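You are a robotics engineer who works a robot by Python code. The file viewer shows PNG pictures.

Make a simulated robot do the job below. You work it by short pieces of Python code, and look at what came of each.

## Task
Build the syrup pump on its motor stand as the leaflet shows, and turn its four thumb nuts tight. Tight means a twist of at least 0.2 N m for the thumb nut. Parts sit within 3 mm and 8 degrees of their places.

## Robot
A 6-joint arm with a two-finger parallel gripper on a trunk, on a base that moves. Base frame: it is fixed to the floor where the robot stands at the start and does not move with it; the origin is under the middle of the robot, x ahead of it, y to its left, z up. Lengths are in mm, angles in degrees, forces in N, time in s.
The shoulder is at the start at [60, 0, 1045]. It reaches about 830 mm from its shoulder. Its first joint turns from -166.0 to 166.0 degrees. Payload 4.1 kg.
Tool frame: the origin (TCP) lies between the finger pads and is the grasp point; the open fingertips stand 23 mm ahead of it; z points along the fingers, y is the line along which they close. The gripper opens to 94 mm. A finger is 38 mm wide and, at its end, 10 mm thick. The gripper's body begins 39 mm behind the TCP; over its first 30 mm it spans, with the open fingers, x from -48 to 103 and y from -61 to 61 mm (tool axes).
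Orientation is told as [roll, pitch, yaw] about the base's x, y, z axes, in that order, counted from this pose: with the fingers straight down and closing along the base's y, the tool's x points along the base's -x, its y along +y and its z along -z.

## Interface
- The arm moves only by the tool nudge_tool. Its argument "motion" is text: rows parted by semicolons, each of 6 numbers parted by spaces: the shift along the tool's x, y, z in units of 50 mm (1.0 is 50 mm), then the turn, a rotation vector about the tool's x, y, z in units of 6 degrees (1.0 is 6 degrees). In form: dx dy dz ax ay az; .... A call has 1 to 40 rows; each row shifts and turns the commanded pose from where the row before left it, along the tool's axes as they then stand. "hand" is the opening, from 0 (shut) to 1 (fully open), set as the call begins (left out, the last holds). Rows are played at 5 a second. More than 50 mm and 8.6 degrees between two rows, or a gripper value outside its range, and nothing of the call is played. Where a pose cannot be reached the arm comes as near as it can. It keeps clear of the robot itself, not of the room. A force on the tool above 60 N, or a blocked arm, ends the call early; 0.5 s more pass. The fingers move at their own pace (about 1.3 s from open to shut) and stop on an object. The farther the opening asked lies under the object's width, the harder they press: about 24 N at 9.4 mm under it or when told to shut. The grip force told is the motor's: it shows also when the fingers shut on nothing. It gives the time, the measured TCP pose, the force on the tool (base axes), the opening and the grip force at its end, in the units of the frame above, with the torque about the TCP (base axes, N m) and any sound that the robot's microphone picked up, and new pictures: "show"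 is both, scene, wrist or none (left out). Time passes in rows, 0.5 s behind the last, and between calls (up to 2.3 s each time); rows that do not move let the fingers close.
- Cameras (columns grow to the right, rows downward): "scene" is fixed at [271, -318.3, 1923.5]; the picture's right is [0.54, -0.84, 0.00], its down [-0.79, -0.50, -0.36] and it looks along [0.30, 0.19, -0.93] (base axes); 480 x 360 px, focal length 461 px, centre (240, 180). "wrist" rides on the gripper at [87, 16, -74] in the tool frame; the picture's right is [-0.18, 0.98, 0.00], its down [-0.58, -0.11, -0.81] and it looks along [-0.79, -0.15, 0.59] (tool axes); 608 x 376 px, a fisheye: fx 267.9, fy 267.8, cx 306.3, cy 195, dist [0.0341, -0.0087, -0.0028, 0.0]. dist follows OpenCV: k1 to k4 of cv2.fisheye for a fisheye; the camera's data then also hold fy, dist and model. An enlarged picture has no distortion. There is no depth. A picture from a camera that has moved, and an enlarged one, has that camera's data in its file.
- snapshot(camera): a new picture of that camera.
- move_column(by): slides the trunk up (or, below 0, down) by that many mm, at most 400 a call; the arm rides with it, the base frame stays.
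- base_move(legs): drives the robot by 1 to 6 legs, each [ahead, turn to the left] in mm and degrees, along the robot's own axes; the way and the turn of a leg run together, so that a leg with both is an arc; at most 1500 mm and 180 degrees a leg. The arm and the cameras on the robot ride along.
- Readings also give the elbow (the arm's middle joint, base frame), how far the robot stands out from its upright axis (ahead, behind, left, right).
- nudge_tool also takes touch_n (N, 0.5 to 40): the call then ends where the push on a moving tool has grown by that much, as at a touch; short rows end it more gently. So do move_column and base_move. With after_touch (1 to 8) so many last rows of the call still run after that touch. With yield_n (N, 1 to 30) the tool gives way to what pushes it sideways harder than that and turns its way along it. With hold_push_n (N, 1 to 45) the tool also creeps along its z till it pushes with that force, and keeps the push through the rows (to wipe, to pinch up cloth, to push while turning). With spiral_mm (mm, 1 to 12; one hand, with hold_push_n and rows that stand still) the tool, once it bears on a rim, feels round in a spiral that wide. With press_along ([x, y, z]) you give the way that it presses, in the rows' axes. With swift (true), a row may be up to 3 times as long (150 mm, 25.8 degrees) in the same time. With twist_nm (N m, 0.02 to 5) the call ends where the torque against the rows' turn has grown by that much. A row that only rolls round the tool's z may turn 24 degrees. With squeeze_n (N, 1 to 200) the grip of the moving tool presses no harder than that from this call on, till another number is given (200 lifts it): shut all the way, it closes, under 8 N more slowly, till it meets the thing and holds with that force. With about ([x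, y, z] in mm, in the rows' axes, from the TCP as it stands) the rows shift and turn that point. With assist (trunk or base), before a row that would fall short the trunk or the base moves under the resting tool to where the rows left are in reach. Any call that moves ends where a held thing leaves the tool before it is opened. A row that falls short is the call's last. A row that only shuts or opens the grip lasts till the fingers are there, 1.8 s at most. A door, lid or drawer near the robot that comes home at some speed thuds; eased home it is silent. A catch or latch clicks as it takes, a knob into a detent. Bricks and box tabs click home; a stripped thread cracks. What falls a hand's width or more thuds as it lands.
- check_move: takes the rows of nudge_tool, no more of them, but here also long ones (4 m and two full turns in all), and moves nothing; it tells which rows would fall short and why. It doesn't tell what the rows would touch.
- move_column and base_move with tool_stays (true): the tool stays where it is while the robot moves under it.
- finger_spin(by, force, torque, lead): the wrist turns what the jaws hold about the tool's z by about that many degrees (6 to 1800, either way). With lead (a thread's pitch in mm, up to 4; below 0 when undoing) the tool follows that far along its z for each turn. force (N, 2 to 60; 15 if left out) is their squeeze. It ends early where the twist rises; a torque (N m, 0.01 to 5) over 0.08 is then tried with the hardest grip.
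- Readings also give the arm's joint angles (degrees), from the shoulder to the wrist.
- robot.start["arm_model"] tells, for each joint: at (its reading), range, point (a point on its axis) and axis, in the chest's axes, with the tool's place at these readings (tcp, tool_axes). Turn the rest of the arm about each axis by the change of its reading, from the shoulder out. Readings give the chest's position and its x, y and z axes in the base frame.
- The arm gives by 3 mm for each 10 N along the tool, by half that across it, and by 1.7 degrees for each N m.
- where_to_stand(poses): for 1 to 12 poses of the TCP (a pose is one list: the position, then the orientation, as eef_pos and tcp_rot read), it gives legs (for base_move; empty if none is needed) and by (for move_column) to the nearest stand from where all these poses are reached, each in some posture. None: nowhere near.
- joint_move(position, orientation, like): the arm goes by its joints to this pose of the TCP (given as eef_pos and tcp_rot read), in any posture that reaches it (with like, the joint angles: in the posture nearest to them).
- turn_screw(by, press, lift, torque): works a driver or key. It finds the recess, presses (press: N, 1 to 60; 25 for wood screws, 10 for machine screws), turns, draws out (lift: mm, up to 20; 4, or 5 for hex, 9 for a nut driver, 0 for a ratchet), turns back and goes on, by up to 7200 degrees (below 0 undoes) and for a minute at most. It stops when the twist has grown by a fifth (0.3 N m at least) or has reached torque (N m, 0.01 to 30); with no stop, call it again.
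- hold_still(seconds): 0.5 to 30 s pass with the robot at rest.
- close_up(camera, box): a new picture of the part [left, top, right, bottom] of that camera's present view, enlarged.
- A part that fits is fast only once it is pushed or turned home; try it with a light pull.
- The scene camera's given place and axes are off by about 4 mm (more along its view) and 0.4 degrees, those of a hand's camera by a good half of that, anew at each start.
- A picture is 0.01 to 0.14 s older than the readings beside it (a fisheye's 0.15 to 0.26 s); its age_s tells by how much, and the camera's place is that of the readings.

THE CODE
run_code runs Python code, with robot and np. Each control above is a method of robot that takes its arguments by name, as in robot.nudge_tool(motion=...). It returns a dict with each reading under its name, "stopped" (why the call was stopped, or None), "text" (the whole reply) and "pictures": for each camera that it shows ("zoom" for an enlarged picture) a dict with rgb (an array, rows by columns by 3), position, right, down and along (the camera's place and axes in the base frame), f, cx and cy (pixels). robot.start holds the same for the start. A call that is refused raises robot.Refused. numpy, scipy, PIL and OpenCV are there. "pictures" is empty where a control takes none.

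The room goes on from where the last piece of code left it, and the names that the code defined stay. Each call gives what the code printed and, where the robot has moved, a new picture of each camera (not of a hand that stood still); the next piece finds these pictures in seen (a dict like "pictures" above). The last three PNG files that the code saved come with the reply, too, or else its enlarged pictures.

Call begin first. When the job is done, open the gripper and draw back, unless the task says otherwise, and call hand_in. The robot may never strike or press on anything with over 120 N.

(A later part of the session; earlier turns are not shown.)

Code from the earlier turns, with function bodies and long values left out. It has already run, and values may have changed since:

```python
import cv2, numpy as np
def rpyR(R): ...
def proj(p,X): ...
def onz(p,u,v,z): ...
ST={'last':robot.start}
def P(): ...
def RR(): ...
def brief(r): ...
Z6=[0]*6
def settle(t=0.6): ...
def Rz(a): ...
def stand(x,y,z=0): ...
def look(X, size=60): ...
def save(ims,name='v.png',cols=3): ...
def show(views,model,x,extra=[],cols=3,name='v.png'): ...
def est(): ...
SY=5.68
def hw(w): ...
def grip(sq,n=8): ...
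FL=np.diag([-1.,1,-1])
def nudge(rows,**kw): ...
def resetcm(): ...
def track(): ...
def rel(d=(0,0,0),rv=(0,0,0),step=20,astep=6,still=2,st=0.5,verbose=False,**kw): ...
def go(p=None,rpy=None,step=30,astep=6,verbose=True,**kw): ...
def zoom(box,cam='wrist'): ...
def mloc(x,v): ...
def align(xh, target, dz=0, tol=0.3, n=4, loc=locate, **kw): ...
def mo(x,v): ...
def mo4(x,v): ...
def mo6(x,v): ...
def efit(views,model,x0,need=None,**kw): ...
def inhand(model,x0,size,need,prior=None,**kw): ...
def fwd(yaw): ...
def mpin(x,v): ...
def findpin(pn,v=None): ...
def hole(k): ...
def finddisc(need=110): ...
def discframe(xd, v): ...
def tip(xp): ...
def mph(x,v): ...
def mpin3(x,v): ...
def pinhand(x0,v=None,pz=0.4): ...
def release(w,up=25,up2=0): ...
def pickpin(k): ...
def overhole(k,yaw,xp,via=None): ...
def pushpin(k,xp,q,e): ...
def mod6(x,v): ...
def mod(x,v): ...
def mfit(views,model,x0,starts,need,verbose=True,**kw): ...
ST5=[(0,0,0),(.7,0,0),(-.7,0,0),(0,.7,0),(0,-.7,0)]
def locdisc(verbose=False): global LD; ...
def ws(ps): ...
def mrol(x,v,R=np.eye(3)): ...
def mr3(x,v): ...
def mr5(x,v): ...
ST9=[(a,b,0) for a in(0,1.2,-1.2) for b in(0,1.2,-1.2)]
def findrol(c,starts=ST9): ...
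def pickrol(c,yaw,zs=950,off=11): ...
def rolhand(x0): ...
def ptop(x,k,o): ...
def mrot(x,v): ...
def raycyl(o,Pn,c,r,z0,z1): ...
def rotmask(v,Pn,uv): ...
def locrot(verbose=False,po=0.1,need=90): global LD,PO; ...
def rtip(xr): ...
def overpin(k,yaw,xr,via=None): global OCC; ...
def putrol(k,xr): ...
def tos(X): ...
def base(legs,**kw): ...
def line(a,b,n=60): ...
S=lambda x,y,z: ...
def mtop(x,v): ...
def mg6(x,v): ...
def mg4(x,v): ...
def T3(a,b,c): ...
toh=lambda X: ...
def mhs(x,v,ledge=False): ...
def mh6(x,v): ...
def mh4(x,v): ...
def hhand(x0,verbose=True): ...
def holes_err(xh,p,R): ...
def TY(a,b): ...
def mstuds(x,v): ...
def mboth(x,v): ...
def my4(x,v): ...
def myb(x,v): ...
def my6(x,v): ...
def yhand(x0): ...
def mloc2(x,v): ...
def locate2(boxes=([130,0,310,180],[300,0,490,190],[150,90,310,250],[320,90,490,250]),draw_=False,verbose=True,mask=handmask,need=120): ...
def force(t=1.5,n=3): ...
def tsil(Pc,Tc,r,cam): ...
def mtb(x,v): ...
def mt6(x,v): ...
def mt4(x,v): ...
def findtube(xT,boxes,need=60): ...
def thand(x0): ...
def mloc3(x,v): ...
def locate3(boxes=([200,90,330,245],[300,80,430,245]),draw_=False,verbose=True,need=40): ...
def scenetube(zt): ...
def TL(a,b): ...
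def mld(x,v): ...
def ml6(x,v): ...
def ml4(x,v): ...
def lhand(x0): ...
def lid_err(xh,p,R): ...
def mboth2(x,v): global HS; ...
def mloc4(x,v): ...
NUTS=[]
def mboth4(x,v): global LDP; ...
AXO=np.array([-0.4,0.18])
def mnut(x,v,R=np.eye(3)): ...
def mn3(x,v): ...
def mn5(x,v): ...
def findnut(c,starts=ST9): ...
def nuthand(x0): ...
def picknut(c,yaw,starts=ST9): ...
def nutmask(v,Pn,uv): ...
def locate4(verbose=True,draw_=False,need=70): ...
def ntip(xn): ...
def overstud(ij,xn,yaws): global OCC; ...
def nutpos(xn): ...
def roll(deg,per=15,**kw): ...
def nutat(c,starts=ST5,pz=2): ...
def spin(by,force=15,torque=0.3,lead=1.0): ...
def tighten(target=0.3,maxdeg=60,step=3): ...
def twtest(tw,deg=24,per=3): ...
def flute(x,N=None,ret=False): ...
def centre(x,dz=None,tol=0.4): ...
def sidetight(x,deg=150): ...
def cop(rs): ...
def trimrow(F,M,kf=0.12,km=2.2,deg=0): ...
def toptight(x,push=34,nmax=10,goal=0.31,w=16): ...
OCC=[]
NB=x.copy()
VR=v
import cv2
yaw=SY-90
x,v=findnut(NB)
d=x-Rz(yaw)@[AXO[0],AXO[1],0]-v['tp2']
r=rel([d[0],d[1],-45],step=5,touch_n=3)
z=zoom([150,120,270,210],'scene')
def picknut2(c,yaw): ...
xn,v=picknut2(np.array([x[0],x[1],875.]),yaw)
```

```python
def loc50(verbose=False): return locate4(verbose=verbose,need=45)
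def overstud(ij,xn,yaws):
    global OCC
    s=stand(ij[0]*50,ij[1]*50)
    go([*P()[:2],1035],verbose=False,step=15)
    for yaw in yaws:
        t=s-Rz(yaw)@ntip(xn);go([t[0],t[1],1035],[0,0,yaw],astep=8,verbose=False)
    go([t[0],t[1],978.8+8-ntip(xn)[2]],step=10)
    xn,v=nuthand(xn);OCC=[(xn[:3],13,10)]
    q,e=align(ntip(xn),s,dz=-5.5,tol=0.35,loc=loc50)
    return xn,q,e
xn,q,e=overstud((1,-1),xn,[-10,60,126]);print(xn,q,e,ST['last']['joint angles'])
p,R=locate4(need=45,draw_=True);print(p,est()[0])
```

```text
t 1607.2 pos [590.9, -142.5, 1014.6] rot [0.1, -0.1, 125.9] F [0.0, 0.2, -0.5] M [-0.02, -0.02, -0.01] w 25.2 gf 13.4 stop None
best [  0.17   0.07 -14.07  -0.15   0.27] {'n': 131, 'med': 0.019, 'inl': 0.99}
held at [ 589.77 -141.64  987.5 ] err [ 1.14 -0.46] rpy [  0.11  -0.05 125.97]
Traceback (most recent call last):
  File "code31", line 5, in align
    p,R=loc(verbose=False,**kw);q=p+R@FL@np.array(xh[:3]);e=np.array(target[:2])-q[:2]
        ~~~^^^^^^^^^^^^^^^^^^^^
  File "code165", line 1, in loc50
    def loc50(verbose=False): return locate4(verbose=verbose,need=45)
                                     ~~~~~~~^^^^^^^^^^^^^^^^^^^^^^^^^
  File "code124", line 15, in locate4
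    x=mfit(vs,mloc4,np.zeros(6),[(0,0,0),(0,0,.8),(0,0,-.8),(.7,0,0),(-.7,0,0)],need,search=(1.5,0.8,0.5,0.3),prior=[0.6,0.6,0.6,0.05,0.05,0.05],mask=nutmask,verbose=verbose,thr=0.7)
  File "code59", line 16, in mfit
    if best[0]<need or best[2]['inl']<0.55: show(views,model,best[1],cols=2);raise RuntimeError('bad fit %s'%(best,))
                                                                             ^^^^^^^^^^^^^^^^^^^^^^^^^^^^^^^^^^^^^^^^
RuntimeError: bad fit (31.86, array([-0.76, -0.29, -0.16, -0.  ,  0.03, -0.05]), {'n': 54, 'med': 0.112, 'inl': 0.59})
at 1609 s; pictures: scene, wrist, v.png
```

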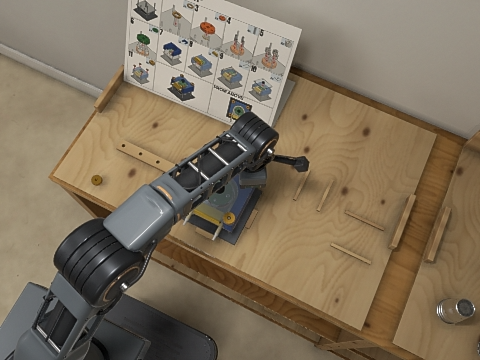

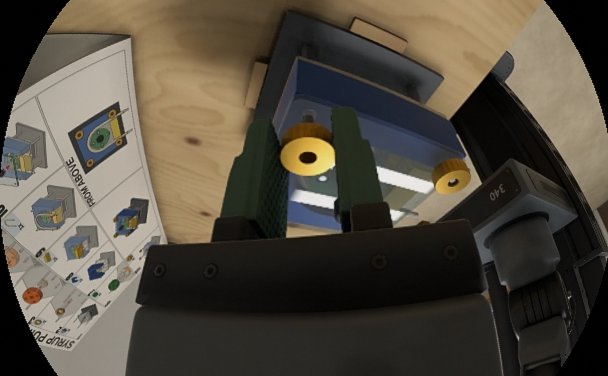

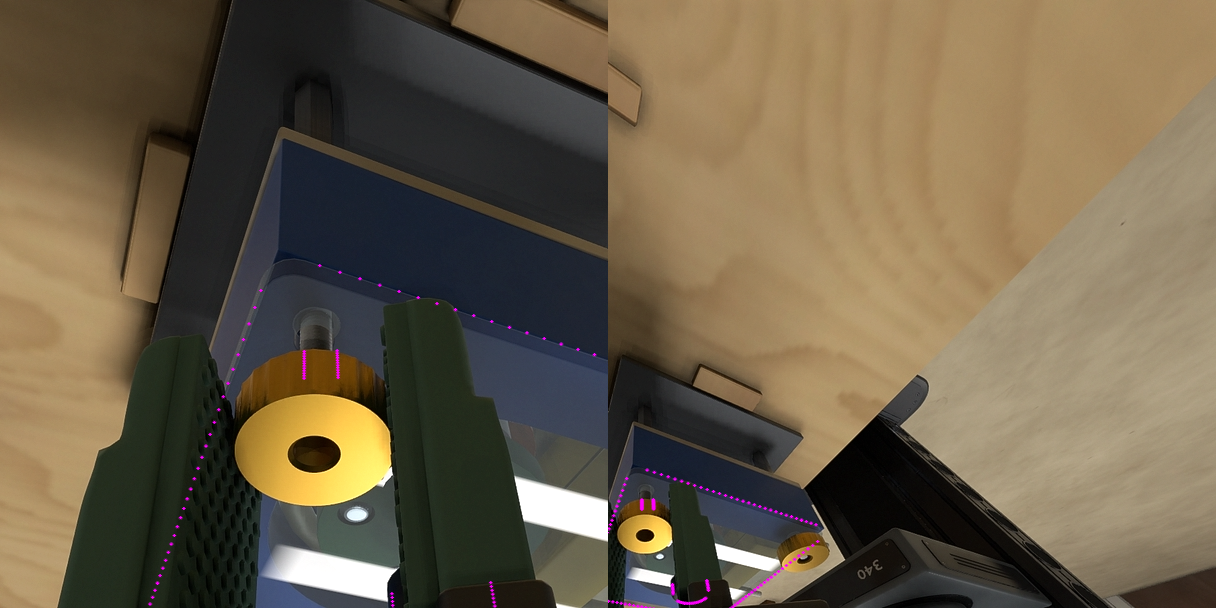

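```python
s=stand(50,-50)
def axisview():
    v=look(np.array([s[0],s[1],971.]),30)
    tip=v['tp2']+v['tR2']@FL@ntip(xn);print('tip',tip,'err',s[:2]-tip[:2])
    im=v['rgb'].copy()
    th=np.radians(np.arange(0,360,10))
    for z,rr,col in[(966.2,3,(255,0,255)),(960.2,3,(0,255,255)),(978.8,3,(0,255,0))]:
        for u in proj(v,np.c_[tip[0]+rr*np.cos(th),tip[1]+rr*np.sin(th),z+0*th]): cv2.circle(im,(int(round(u[0])),int(round(u[1]))),1,col,-1)
    save([(255*(v['rgb']/255.)**0.6).astype(np.uint8),im]);return v
v=axisview()
```

```text
tip [ 591.42 -142.29  981.42] err [-0.52  0.19]
at 1609 s; pictures: v.png
```

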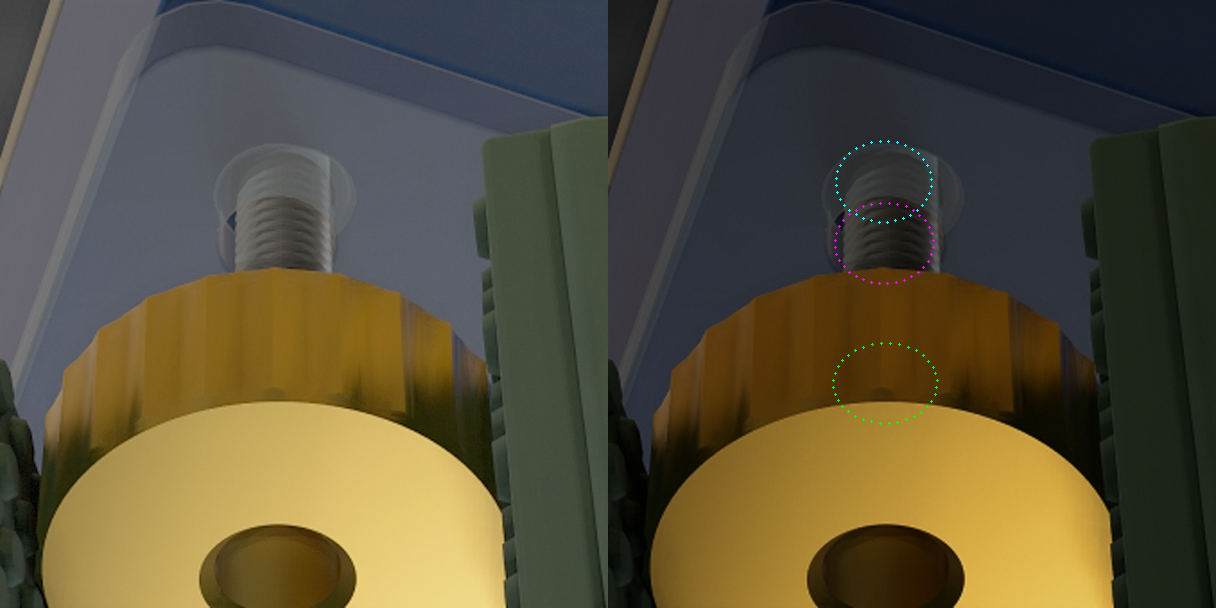

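```python
r=rel([-0.65,0.25,-1.2],step=1.5);v=axisview()
```

```text
tip [ 589.82 -141.37  980.45] err [ 1.08 -0.74]
at 1610 s; pictures: scene, wrist, v.png
```

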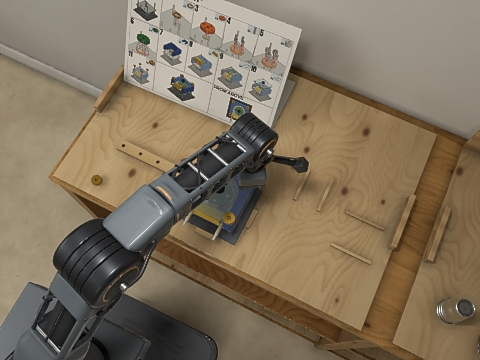

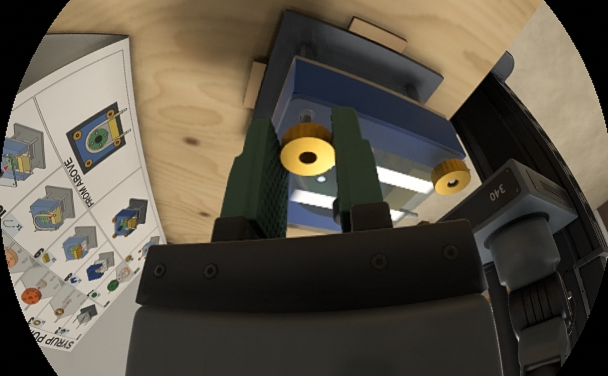

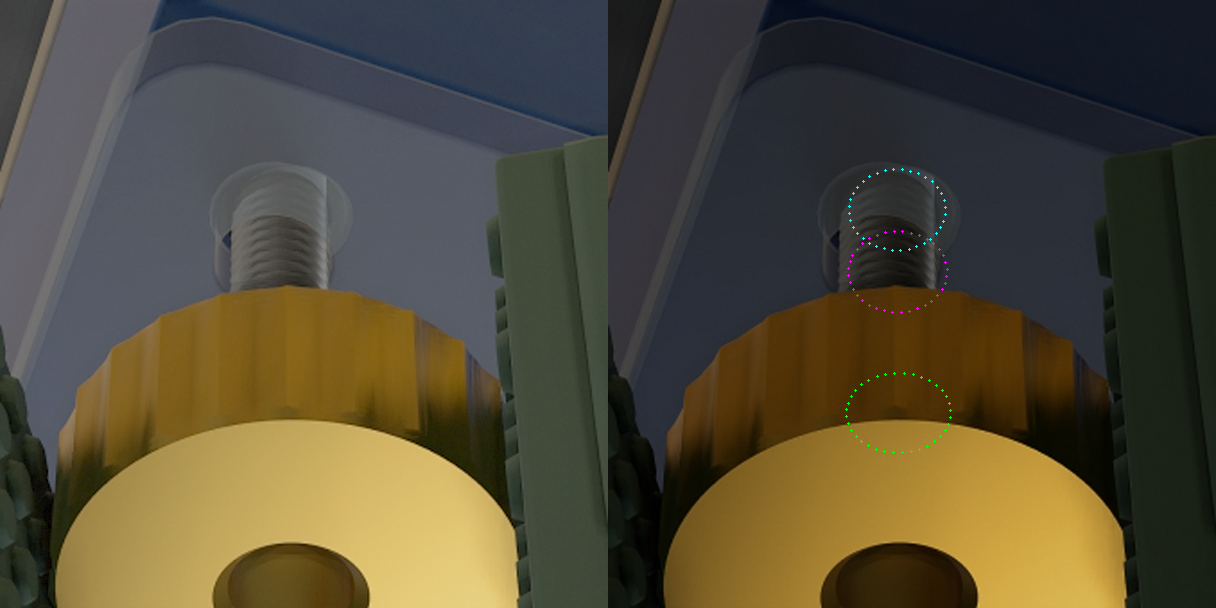

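```python
r=rel([0.3,0.2,-0.4],step=1,st=0)
r=rel([0,0,-11.5],step=0.6,touch_n=3,still=0);brief(ST['last']);print(force(0.5,3))
v=axisview()
```

```text
t 1614.1 pos [592.2, -142.4, 999.3] rot [0.2, -0.2, 125.9] F [-1.2, 0.1, -0.8] M [-0.03, 0.04, 0.0] w 25.2 gf 13.4 stop stopped in row 15: the force on the tool changed by as much as was asked; the commanded pose now lies on the row's line, as far along as the tool got
t 1614.6 pos [592.2, -142.4, 999.3] rot [0.2, -0.2, 125.9] F [-1.0, -0.1, -1.7] M [-0.02, 0.01, 0.0] w 25.2 gf 13.0 stop None
(array([-0.97,  0.23, -0.83]), array([ 0.01,  0.02, -0.01]))
tip [ 591.   -141.85  971.5 ] err [-0.1  -0.26]
at 1616 s; pictures: scene, wrist, v.png
```

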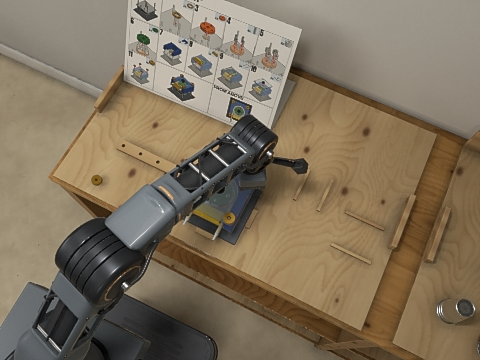

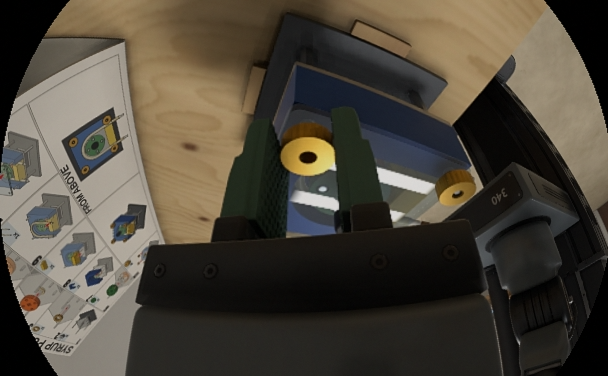

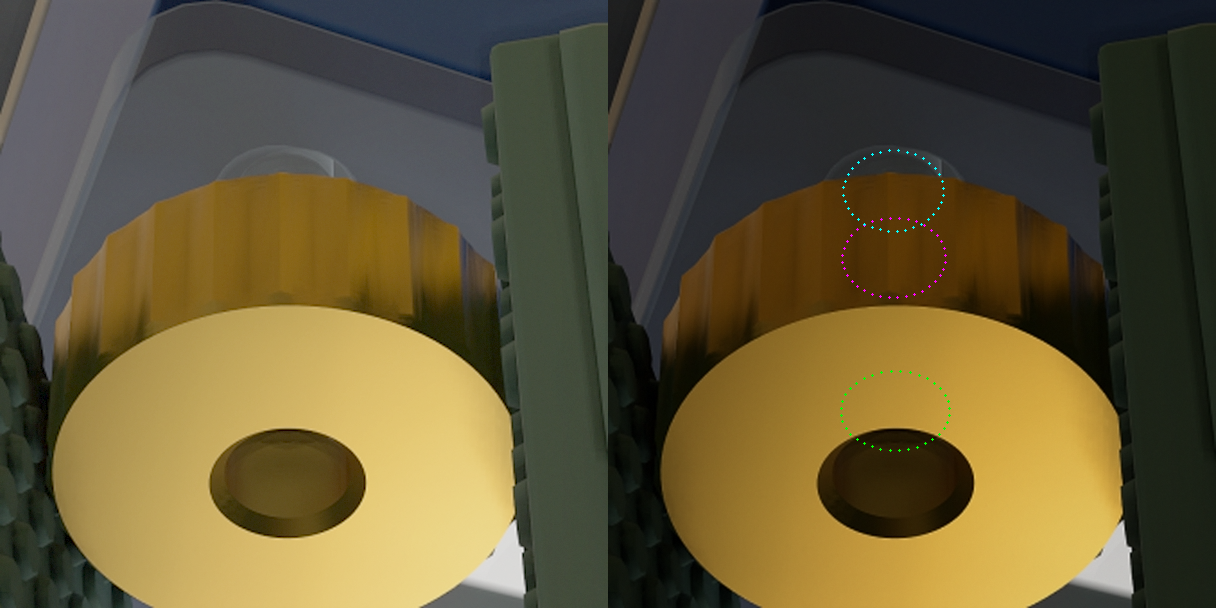

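```python
def startthread():
    j7=ST['last']['joint angles'][-1];print(j7)
    r=roll(min(300,156-j7),hold_push_n=4,twist_nm=0.15);brief(r)
    z0=est()[0][2]
    r=rel([0,0,2.6],step=0.6);F,M=force(0.5,3);print('pull',F,est()[0][2]-z0)
    r=rel([0,0,-1.4],step=0.6);print(force(0.5,3))
    return F
F=startthread()
```

```text
-136.4
t 1620.8 pos [592.8, -141.9, 997.7] rot [-0.2, -0.1, -166.5] F [0.0, 0.1, 2.7] M [0.01, 0.02, 0.06] w 25.2 gf 13.1 stop None
pull [-0.63  0.67 -2.83] 0.043973232160510634
(array([0.1, 0. , 0.3]), array([ 0.  , -0.01, -0.04]))
at 1628 s; pictures: scene, wrist
```

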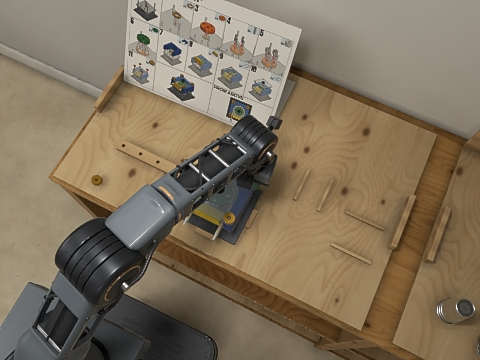

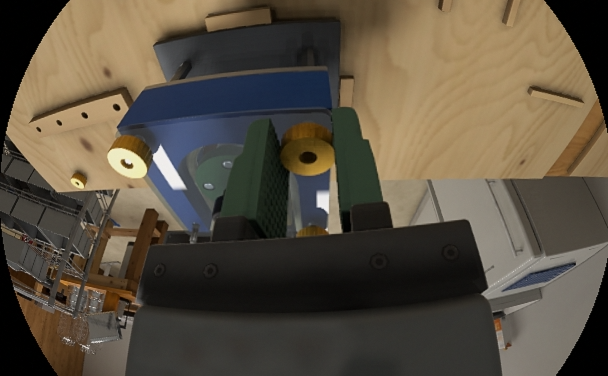

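```python
nudge([Z6]*4,hand=hw(36));settle();resetcm()
roll(-155);go(None,[0,0,rpyR(RR())[2]],verbose=False)
x,o,v=centre(np.array([s[0],s[1],983.3]),dz=14.0)
r=spin(1140,force=20)
x,o,v=nutat(x-[0,0,3]);print(x,o);show([v],mn3,x)
```

```text
best [ 591.23 -142.26  982.6 ] {'n': 148, 'med': 0.018, 'inl': 0.97}
nut [ 591.23 -142.26  982.6 ] in hand [ -0.32   0.3  -13.78]
time: 1701.5
eef_pos: [592.4, -142.3, 992.7]
tcp_rot: [-0.9, -0.2, -72.1]
wrist_force: [0.2, -0.2, -0.3]
mean force: [0.05, 0.07, -0.04]
moment: [0.0, 0.02, -0.01]
gripper_width: 38.9
grasp_force: 0.1
joint angles: [17.5, 38.3, 0.0, 74.4, -0.7, 67.9, 62.0]
elbow: [277.2, -82.5, 1267.9]
trunk travel left (down, up): [-475.0, 115.0]
robot x, y, heading: [-3.7, -52.6, 7.2]
stands out: [632.0, 263.0, 269.0, 268.0]
chest position: [-2.7, -50.3, 1044.7]
chest axes: [[0.9922, 0.125, 0.0], [-0.125, 0.9922, 0.0], [0.0, 0.0, 1.0]]
fingers rolled: 1140.0
strokes: 8
best [ 591.63 -143.07  979.78] {'n': 147, 'med': 0.025, 'inl': 0.97}
[ 591.63 -143.07  979.78] [  0.    -0.06 -13.48]
at 1702 s; pictures: scene, wrist, v.png
```

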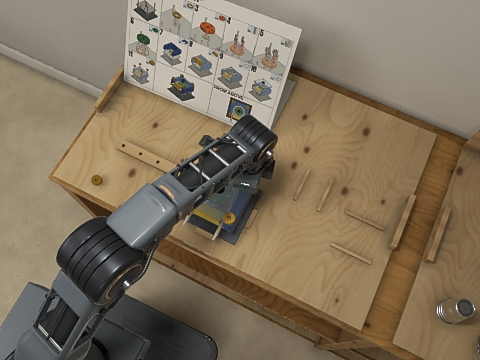

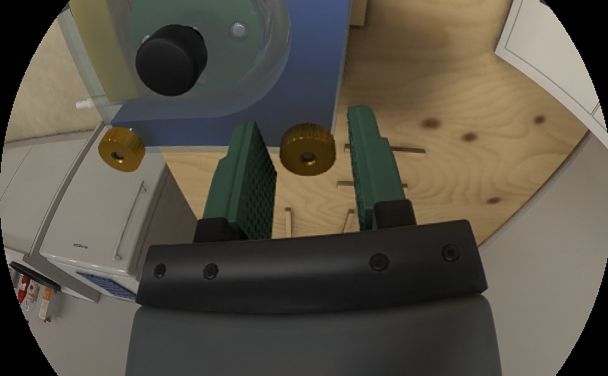

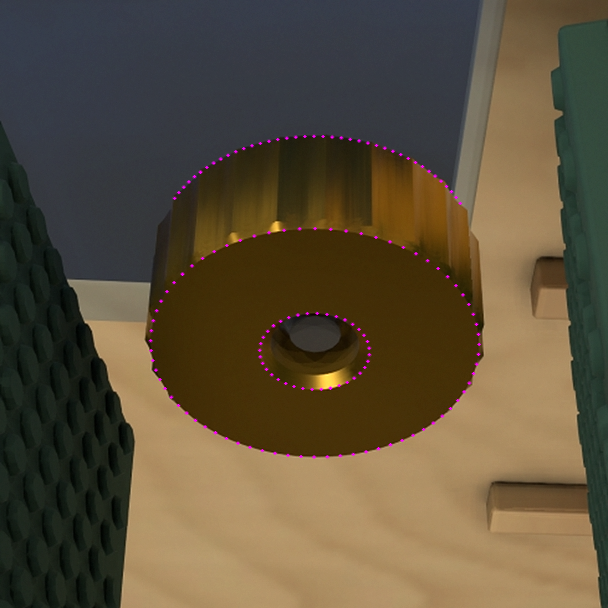

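```python
roll(-190)
x=sidetight(x,240)
x,o,v=nutat(x);print(x,o,ST['last']['joint angles']);show([v],mn3,x)
```

```text
best [ 590.1  -142.06  980.31] {'n': 148, 'med': 0.011, 'inl': 0.99}
nut [ 590.1  -142.06  980.31] in hand [  0.29  -0.45 -13.23]
best [ 590.74 -141.31  979.97] {'n': 148, 'med': 0.01, 'inl': 1.0}
nut [ 590.74 -141.31  979.97] in hand [  0.15   0.6  -14.08]
best [ 590.16 -141.05  980.53] {'n': 148, 'med': 0.011, 'inl': 1.0}
nut [ 590.16 -141.05  980.53] in hand [  0.2   -0.35 -12.55]
t 1712.0 pos [590.7, -141.6, 993.2] rot [0.4, -0.1, 117.9] F [1.1, 0.7, -0.3] M [0.02, -0.01, 0.02] w 24.8 gf 23.9 stop None
88.0 [-0.01, -0.05, 0.2] [2.8, 1.1, 1.3] 25.1 None
57.9 [-0.01, -0.06, 0.18] [3.9, -0.8, 0.3] 25.4 None
28.0 [-0.07, -0.09, 0.13] [2.1, -2.3, 0.2] 24.8 None
-2.1 [-0.05, 0.0, -0.01] [-0.8, -0.2, 0.7] 24.8 None
-32.1 [0.02, 0.0, 0.14] [-2.5, 0.8, -0.3] 25.2 None
-62.1 [0.04, 0.0, -0.02] [1.2, -1.1, 1.9] 24.2 None
-92.0 [-0.05, -0.01, 0.13] [0.4, -0.4, 0.1] 24.9 None
-122.1 [0.02, -0.02, 0.15] [3.3, -0.5, 0.6] 24.9 None
best [ 591.47 -142.84  979.45] {'n': 148, 'med': 0.022, 'inl': 0.98}
[ 591.47 -142.84  979.45] [  1.1    0.02 -13.2 ] [17.7, 37.7, 0.0, 75.5, 0.0, 66.5, 111.7]
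at 1726 s; pictures: scene, wrist, v.png
```

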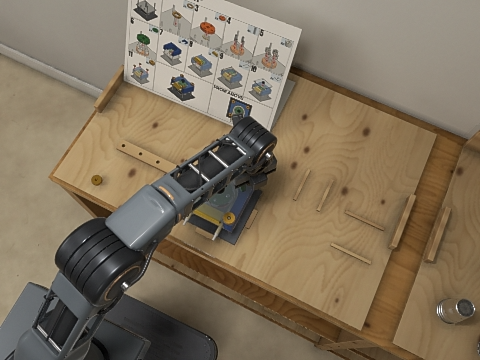

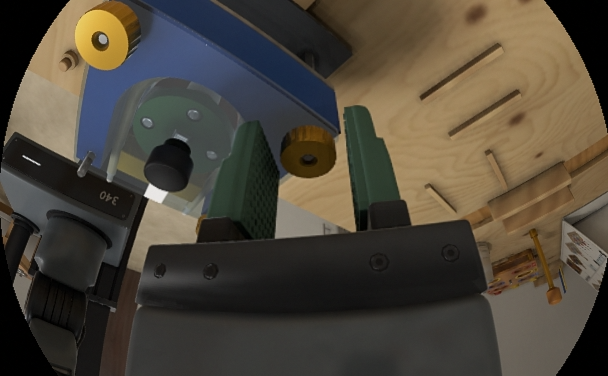

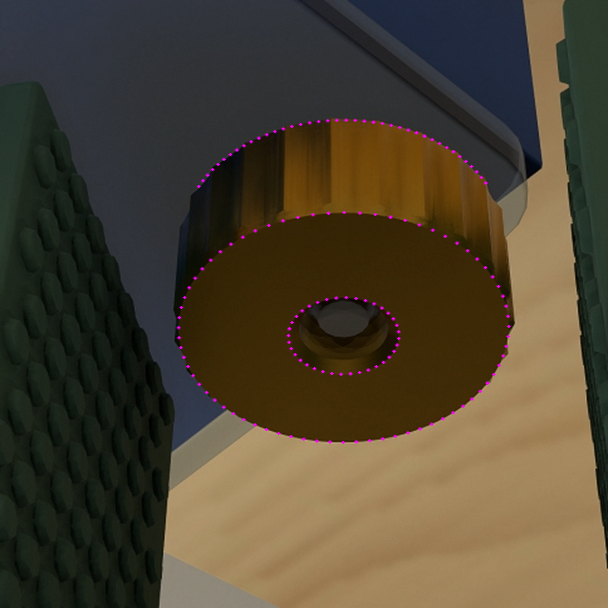

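```python
roll(-120)
print(toptight(x))
```

```text
best [ 592.2  -141.74  979.56] {'n': 148, 'med': 0.019, 'inl': 0.98}
[  0.99  -1.24 -13.34]
best [ 591.82 -142.29  978.59] {'n': 148, 'med': 0.012, 'inl': 0.99}
[ -0.21   0.64 -28.87]
t 1738.6 pos [591.4, -141.9, 1004.5] rot [0.0, 0.0, -2.1] F [-0.1, 0.6, 0.3] M [0.01, -0.01, 0.0] w 17.1 gf 0.0 stop stopped in row 8: the force on the tool changed by as much as was asked; the commanded pose now lies on the row's line, as far along as the tool got
t 1741.0 pos [591.2, -141.9, 1004.4] rot [-0.1, -0.5, -2.2] F [-0.9, 0.4, 34.4] M [0.05, 0.13, 0.04] w 17.1 gf 0.1 stop None
trim [-1.3   0.43 34.07] [-0.03  0.1   0.03]
trim [-1.23 -0.23 33.6 ] [ 0.13  0.09 -0.  ]
trim [ 0.33  2.5  33.1 ] [-0.2  0.1 -0. ]
trim [ 0.83  1.27 33.23] [0.06 0.09 0.03]
trim [-0.8   0.67 33.63] [-0.04 -0.01 -0.01]
[-0.1, -0.1, -7.9] [591.4, -142.0, 1004.4] [-0.1 -0.9 33.3] [0.1  0.02 0.28] 17.1 None None
[-0.1, 0.1, -13.4] [591.2, -141.9, 1004.4] [-1.   0.2 33.1] [ 0.14 -0.04  0.3 ] 16.7 None None
[0.0, 0.1, -19.6] [591.2, -141.9, 1004.4] [-0.8  1.3 34. ] [-0.09  0.04  0.3 ] 16.7 None None
[0.0, -0.1, -25.4] [591.9, -141.8, 1002.9] [-2.8  0.7 35.7] [-0.03  0.04  0.29] 16.3 None None
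[-0.3, 0.0, -31.6] [592.4, -141.8, 1002.8] [-1.4 -0.6 34.9] [-0.05  0.06  0.26] 16.7 None None
[-0.3, 0.0, -37.6] [591.1, -142.9, 1004.2] [ 2.1 -1.3 33.6] [-0.03  0.06  0.26] 17.2 None None
[-0.2, -0.1, -43.7] [591.1, -142.9, 1004.2] [ 2.  -2.3 32.7] [0.01 0.16 0.22] 16.8 None None
[-0.5, 0.0, -49.8] [590.9, -142.7, 1004.2] [-2.2 -0.3 35.6] [ 0.16 -0.03  0.16] 16.9 None None
[0.0, 0.0, -55.3] [591.1, -143.1, 1004.3] [ 2.6 -0.5 34.7] [-0.1   0.18  0.26] 16.7 None None
[-0.3, -0.1, -61.6] [592.4, -142.6, 1003.6] [ 4.2 -1.1 32.6] [-0.01  0.14  0.08] 16.8 None None
t 1761.9 pos [592.9, -141.0, 1014.7] rot [-1.3, 0.7, -62.2] F [0.1, 0.8, -0.8] M [-0.02, -0.03, 0.01] w 16.9 gf 0.0 stop None
0.3
at 1762 s; pictures: scene, wrist, v.png
```

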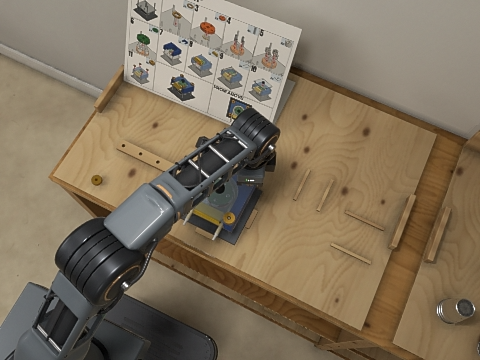

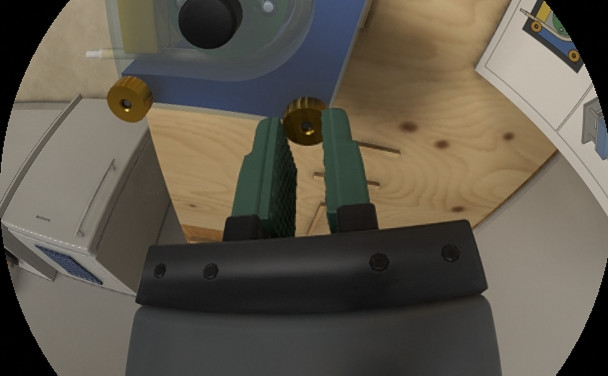

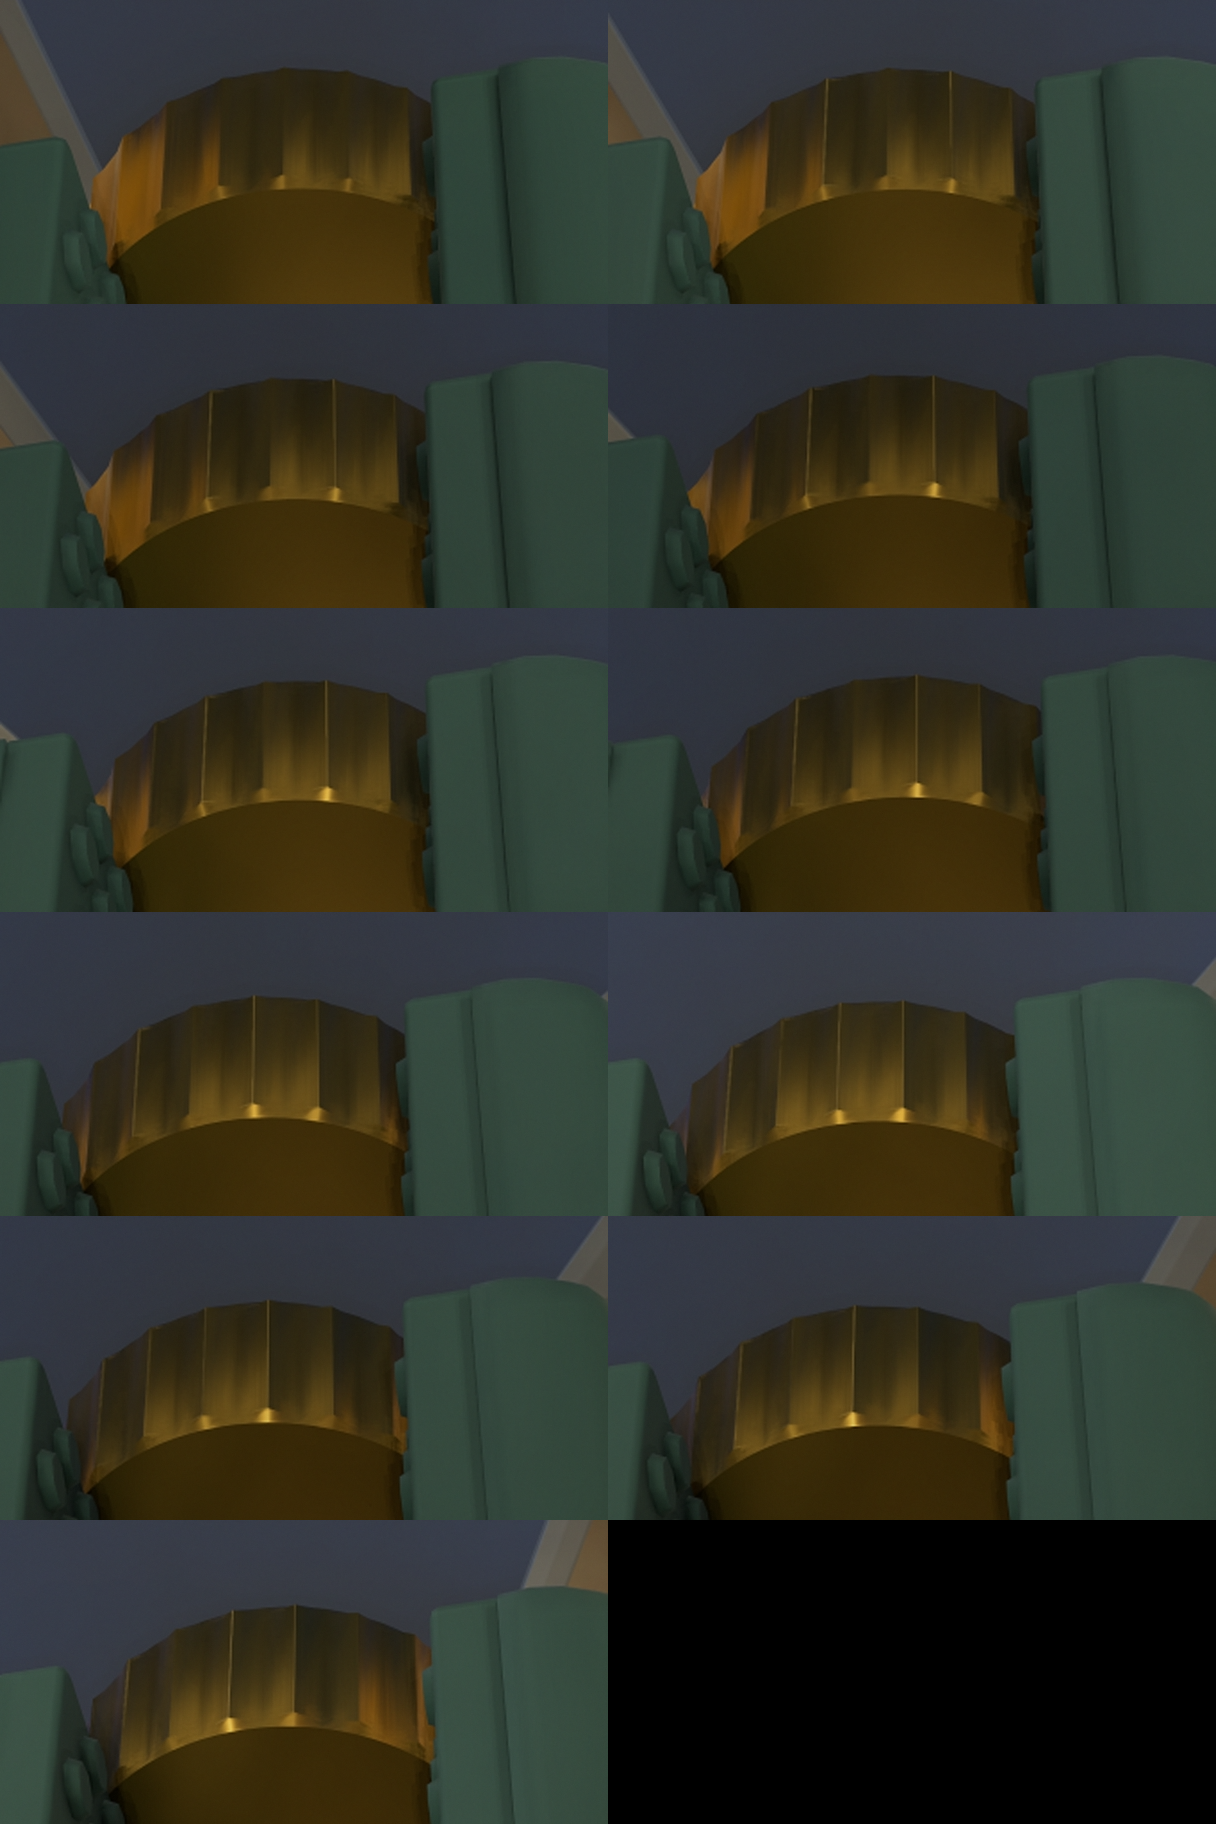

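```python
NUTS.append((1,-1));OCC=[]
go([*P()[:2],1045],[0,0,rpyR(RR())[2]],verbose=False)
go([424,191,1045],[0,0,SY],hand=hw(38))
go([424,191,950],[0,0,SY])
v=look(np.array([424,191,871.]),110);save([v['rgb']]);print(ST['last']['joint angles'])
```

```text
t 1766.9 pos [423.9, 191.7, 1044.2] rot [0.2, -0.2, 5.5] F [-0.1, 0.6, 0.6] M [0.01, 0.0, -0.03] w 38.0 gf 0.0 stop None
t 1768.7 pos [424.5, 191.3, 950.5] rot [0.2, -0.2, 5.5] F [0.7, -0.2, -0.8] M [0.0, 0.05, -0.03] w 38.0 gf 0.0 stop None
[-25.2, 22.9, 0.0, 107.5, 0.1, 49.3, 26.7]
at 1769 s; pictures: scene, wrist, v.png
```

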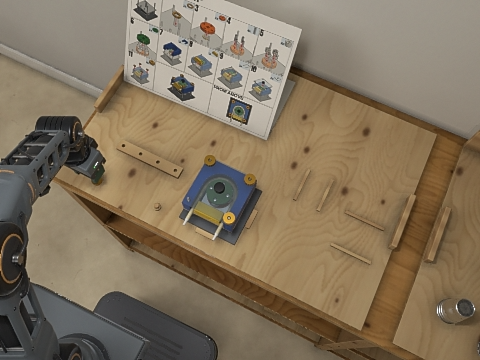

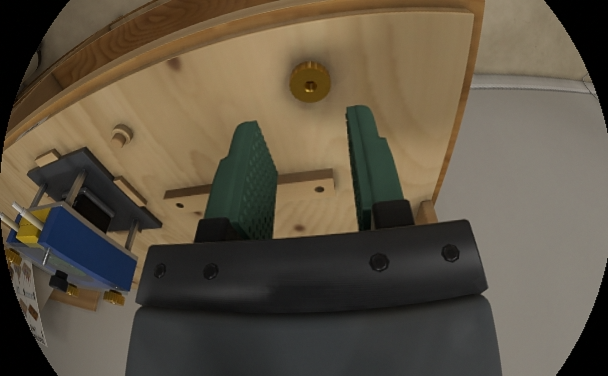

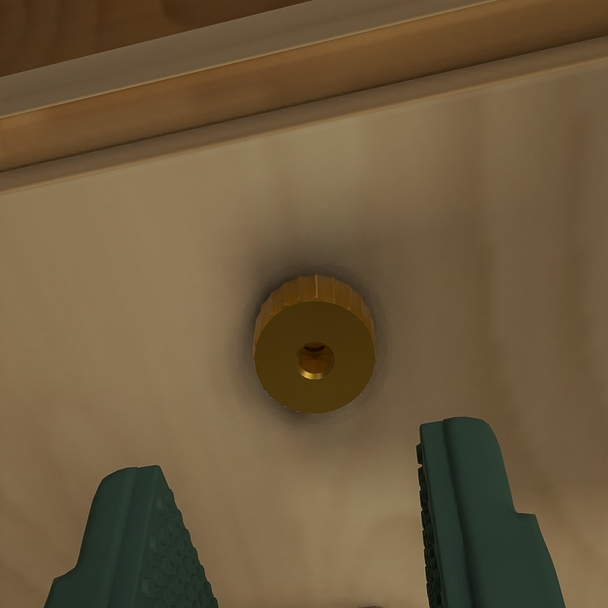

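```python
c=onz(v,315,357,875.);print(c)
xn,v=picknut(np.array(c),SY);print(xn);show([v],mn5,xn)
```

```text
[423.72 193.97 875.  ]
best [424.52 192.83 875.1 ] {'n': 148, 'med': 0.017, 'inl': 0.96}
best [424.62 192.66 875.1 ] {'n': 148, 'med': 0.015, 'inl': 0.95}
[ -0.41  -0.66 -28.77]
best [424.58 193.24 875.01] {'n': 147, 'med': 0.021, 'inl': 0.97}
[ -0.41   0.55 -13.87]
t 1776.0 pos [425.4, 191.9, 888.8] rot [0.1, 0.0, 5.6] F [-0.4, 0.1, 0.2] M [-0.02, 0.01, -0.01] w 25.4 gf 12.6 stop None
best [ -0.78   0.12 -13.64  -0.05   0.27] {'n': 134, 'med': 0.015, 'inl': 0.99}
[ -0.78   0.12 -13.64  -0.05   0.27]
at 1778 s; pictures: scene, wrist, v.png
```

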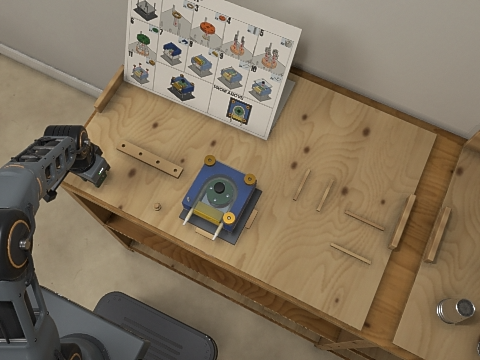

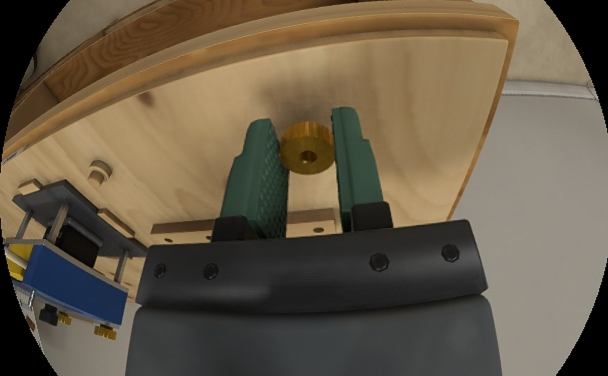

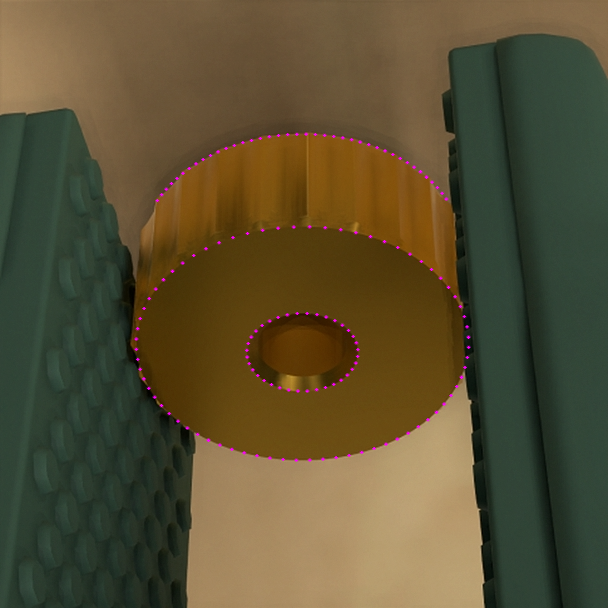

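```python
s=stand(-50,50)
try:
    xn,q,e=overstud((-1,1),xn,[70,135]);print(xn,q,e)
except RuntimeError as ex: print(ex);xn,v=nuthand(xn)
print(ST['last']['joint angles'])
v=axisview()
```

```text
t 1787.8 pos [481.3, -50.8, 1012.3] rot [-0.2, 0.1, 134.9] F [0.4, 0.4, 0.4] M [-0.01, 0.0, -0.01] w 25.4 gf 12.4 stop None
best [ -0.6    0.07 -13.81  -0.09   0.14] {'n': 134, 'med': 0.017, 'inl': 1.0}
held at [480.86 -51.36 986.  ] err [ 0.64 -1.13] rpy [ -0.18   0.1  135.02]
held at [480.93 -52.86 980.65] err [0.57 0.37] rpy [ -0.2    0.08 135.02]
held at [481.86 -52.21 980.43] err [-0.36 -0.28] rpy [ -0.17   0.09 134.97]
held at [481.61 -53.52 980.28] err [-0.12  1.02] rpy [ -0.18   0.1  134.91]
held at [481.11 -52.66 980.12] err [0.39 0.17] rpy [ -0.15   0.04 134.95]
[ -0.6    0.07 -13.81  -0.09   0.14] [481.11 -52.66 980.12] [0.39 0.17]
[8.6, 16.1, 0.0, 106.4, 0.0, 57.3, -136.3]
tip [481.68 -52.83 980.87] err [-0.19  0.34]
at 1793 s; pictures: scene, wrist, v.png
```

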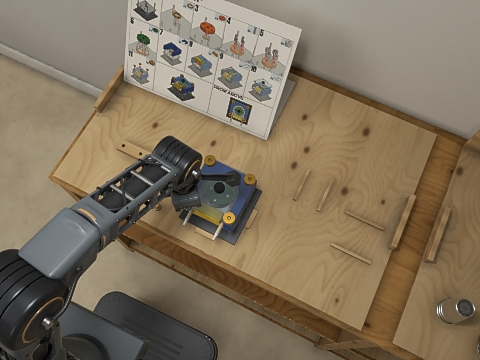

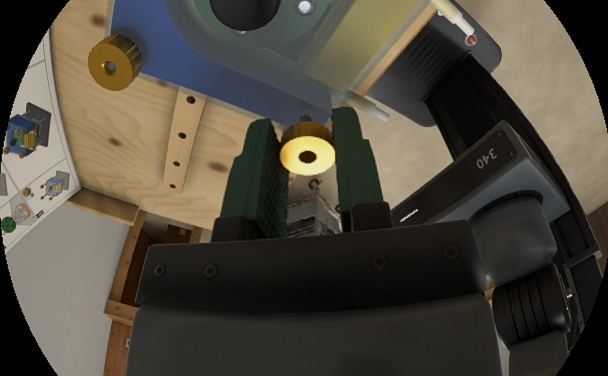

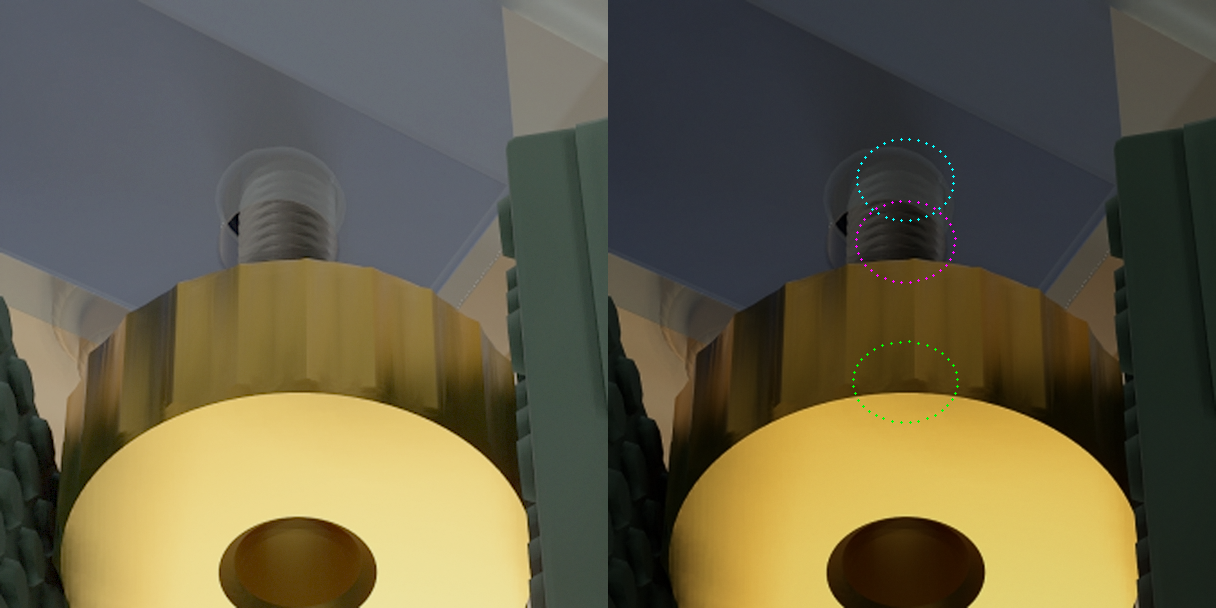

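```python
r=rel([0.25,0.25,-0.4],step=1,st=0)
r=rel([0,0,-11.5],step=0.6,touch_n=3,still=0);brief(ST['last']);print(force(0.5,3))
v=axisview()
```

```text
t 1797.3 pos [481.4, -51.8, 999.0] rot [-0.2, 0.1, 134.9] F [-0.3, 1.5, 0.0] M [0.01, 0.05, -0.01] w 25.4 gf 12.9 stop stopped in row 16: the force on the tool changed by as much as was asked; the commanded pose now lies on the row's line, as far along as the tool got
t 1797.8 pos [481.4, -51.8, 999.0] rot [-0.2, 0.1, 134.9] F [-1.5, 0.7, -0.2] M [-0.01, 0.0, 0.01] w 25.4 gf 12.8 stop None
(array([-0.83,  0.  , -1.  ]), array([-0.01,  0.04, -0.01]))
tip [481.01 -51.82 971.79] err [ 0.48 -0.68]
at 1799 s; pictures: scene, wrist, v.png
```

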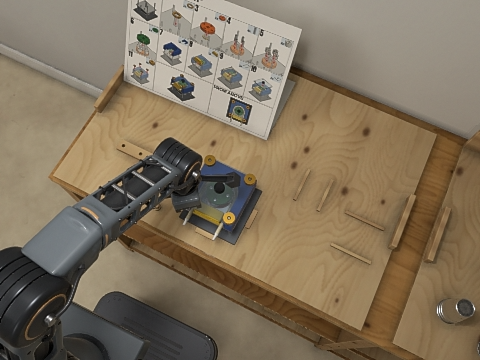

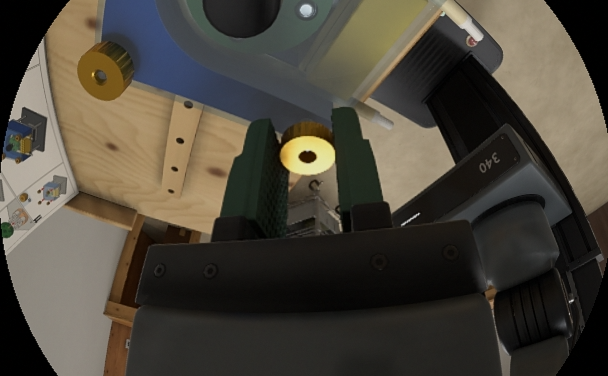

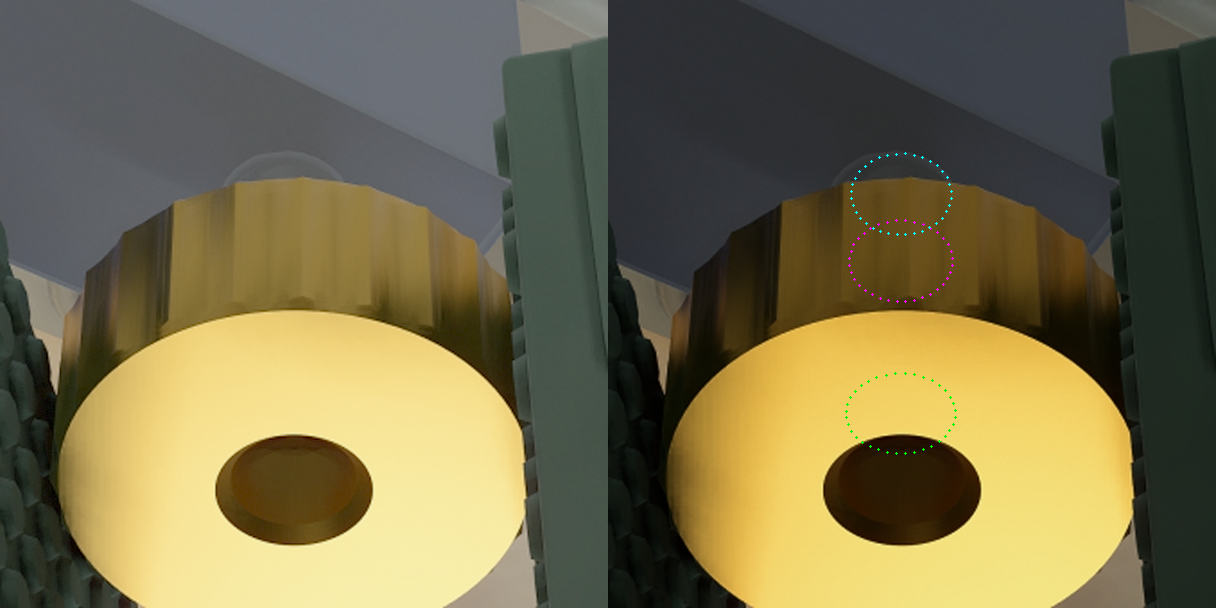

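```python
F=startthread()
if F[2]<-1.5:
    nudge([Z6]*4,hand=hw(36));settle();resetcm()
    roll(-155);go(None,[0,0,rpyR(RR())[2]],verbose=False)
    x,o,v=centre(np.array([s[0],s[1],983.3]),dz=14.0)
    r=spin(1140,force=20)
    x,o,v=nutat(x-[0,0,3]);print(x,o);show([v],mn3,x)
```

```text
-136.2
t 1804.0 pos [482.3, -52.5, 995.9] rot [0.1, -0.2, -157.5] F [-3.0, -2.1, 5.2] M [-0.03, 0.09, 0.04] w 25.4 gf 12.9 stop None
pull [-1.3  -1.27  1.2 ] 0.03265307629953895
(array([-2.23, -1.53,  3.07]), array([-0.04,  0.05,  0.01]))
at 1811 s; pictures: scene, wrist
```

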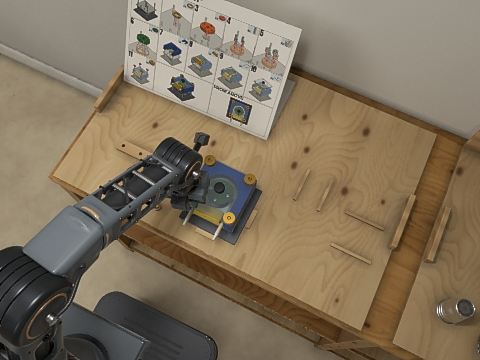

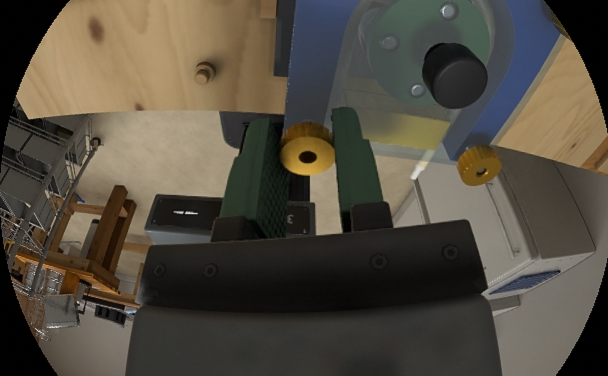

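```python
z0=est()[0][2]
r=rel([0,0,3.6],step=0.6);F,M=force(0.5,3);print('pull',F,est()[0][2]-z0)
if F[2]<-1.5:
    r=rel([0,0,-1.4],step=0.6);print(force(0.5,3))
    nudge([Z6]*4,hand=hw(36));settle();resetcm()
    roll(-155);go(None,[0,0,rpyR(RR())[2]],verbose=False)
    x,o,v=centre(np.array([s[0],s[1],983.3]),dz=14.0)
    r=spin(1140,force=20)
    x,o,v=nutat(x-[0,0,3]);print(x,o);show([v],mn3,x)
```

```text
pull [-1.43 -1.63 -6.7 ] -0.13423473487864612
(array([-1.77, -1.67, -1.5 ]), array([-0.02,  0.06, -0.  ]))
best [482.57 -52.23 982.7 ] {'n': 148, 'med': 0.024, 'inl': 0.97}
nut [482.57 -52.23 982.7 ] in hand [  0.03  -0.39 -15.4 ]
best [482.33 -52.6  983.62] {'n': 148, 'med': 0.02, 'inl': 0.98}
nut [482.33 -52.6  983.62] in hand [ -0.59   0.41 -14.26]
best [482.65 -51.52 983.24] {'n': 148, 'med': 0.022, 'inl': 0.97}
nut [482.65 -51.52 983.24] in hand [ -0.28  -0.04 -13.74]
time: 1894.2
eef_pos: [481.4, -52.6, 991.5]
tcp_rot: [-0.2, -0.6, -62.7]
wrist_force: [0.2, -0.2, 0.2]
mean force: [-0.2, -0.15, -0.09]
moment: [0.02, 0.02, 0.0]
gripper_width: 38.8
grasp_force: 0.0
joint angles: [8.2, 17.6, 0.0, 107.3, -0.7, 55.0, 62.1]
elbow: [186.5, -46.5, 1330.9]
trunk travel left (down, up): [-475.0, 115.0]
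robot x, y, heading: [-3.7, -52.6, 7.2]
stands out: [536.0, 263.0, 269.0, 268.0]
chest position: [-2.6, -49.4, 1045.4]
chest axes: [[0.9922, 0.125, 0.0], [-0.125, 0.9922, 0.0], [0.0, 0.0, 1.0]]
fingers rolled: 1140.0
strokes: 8
best [481.28 -53.2  980.09] {'n': 146, 'med': 0.027, 'inl': 0.97}
[481.28 -53.2  980.09] [ -0.19   0.03 -11.45]
at 1895 s; pictures: scene, wrist, v.png
```

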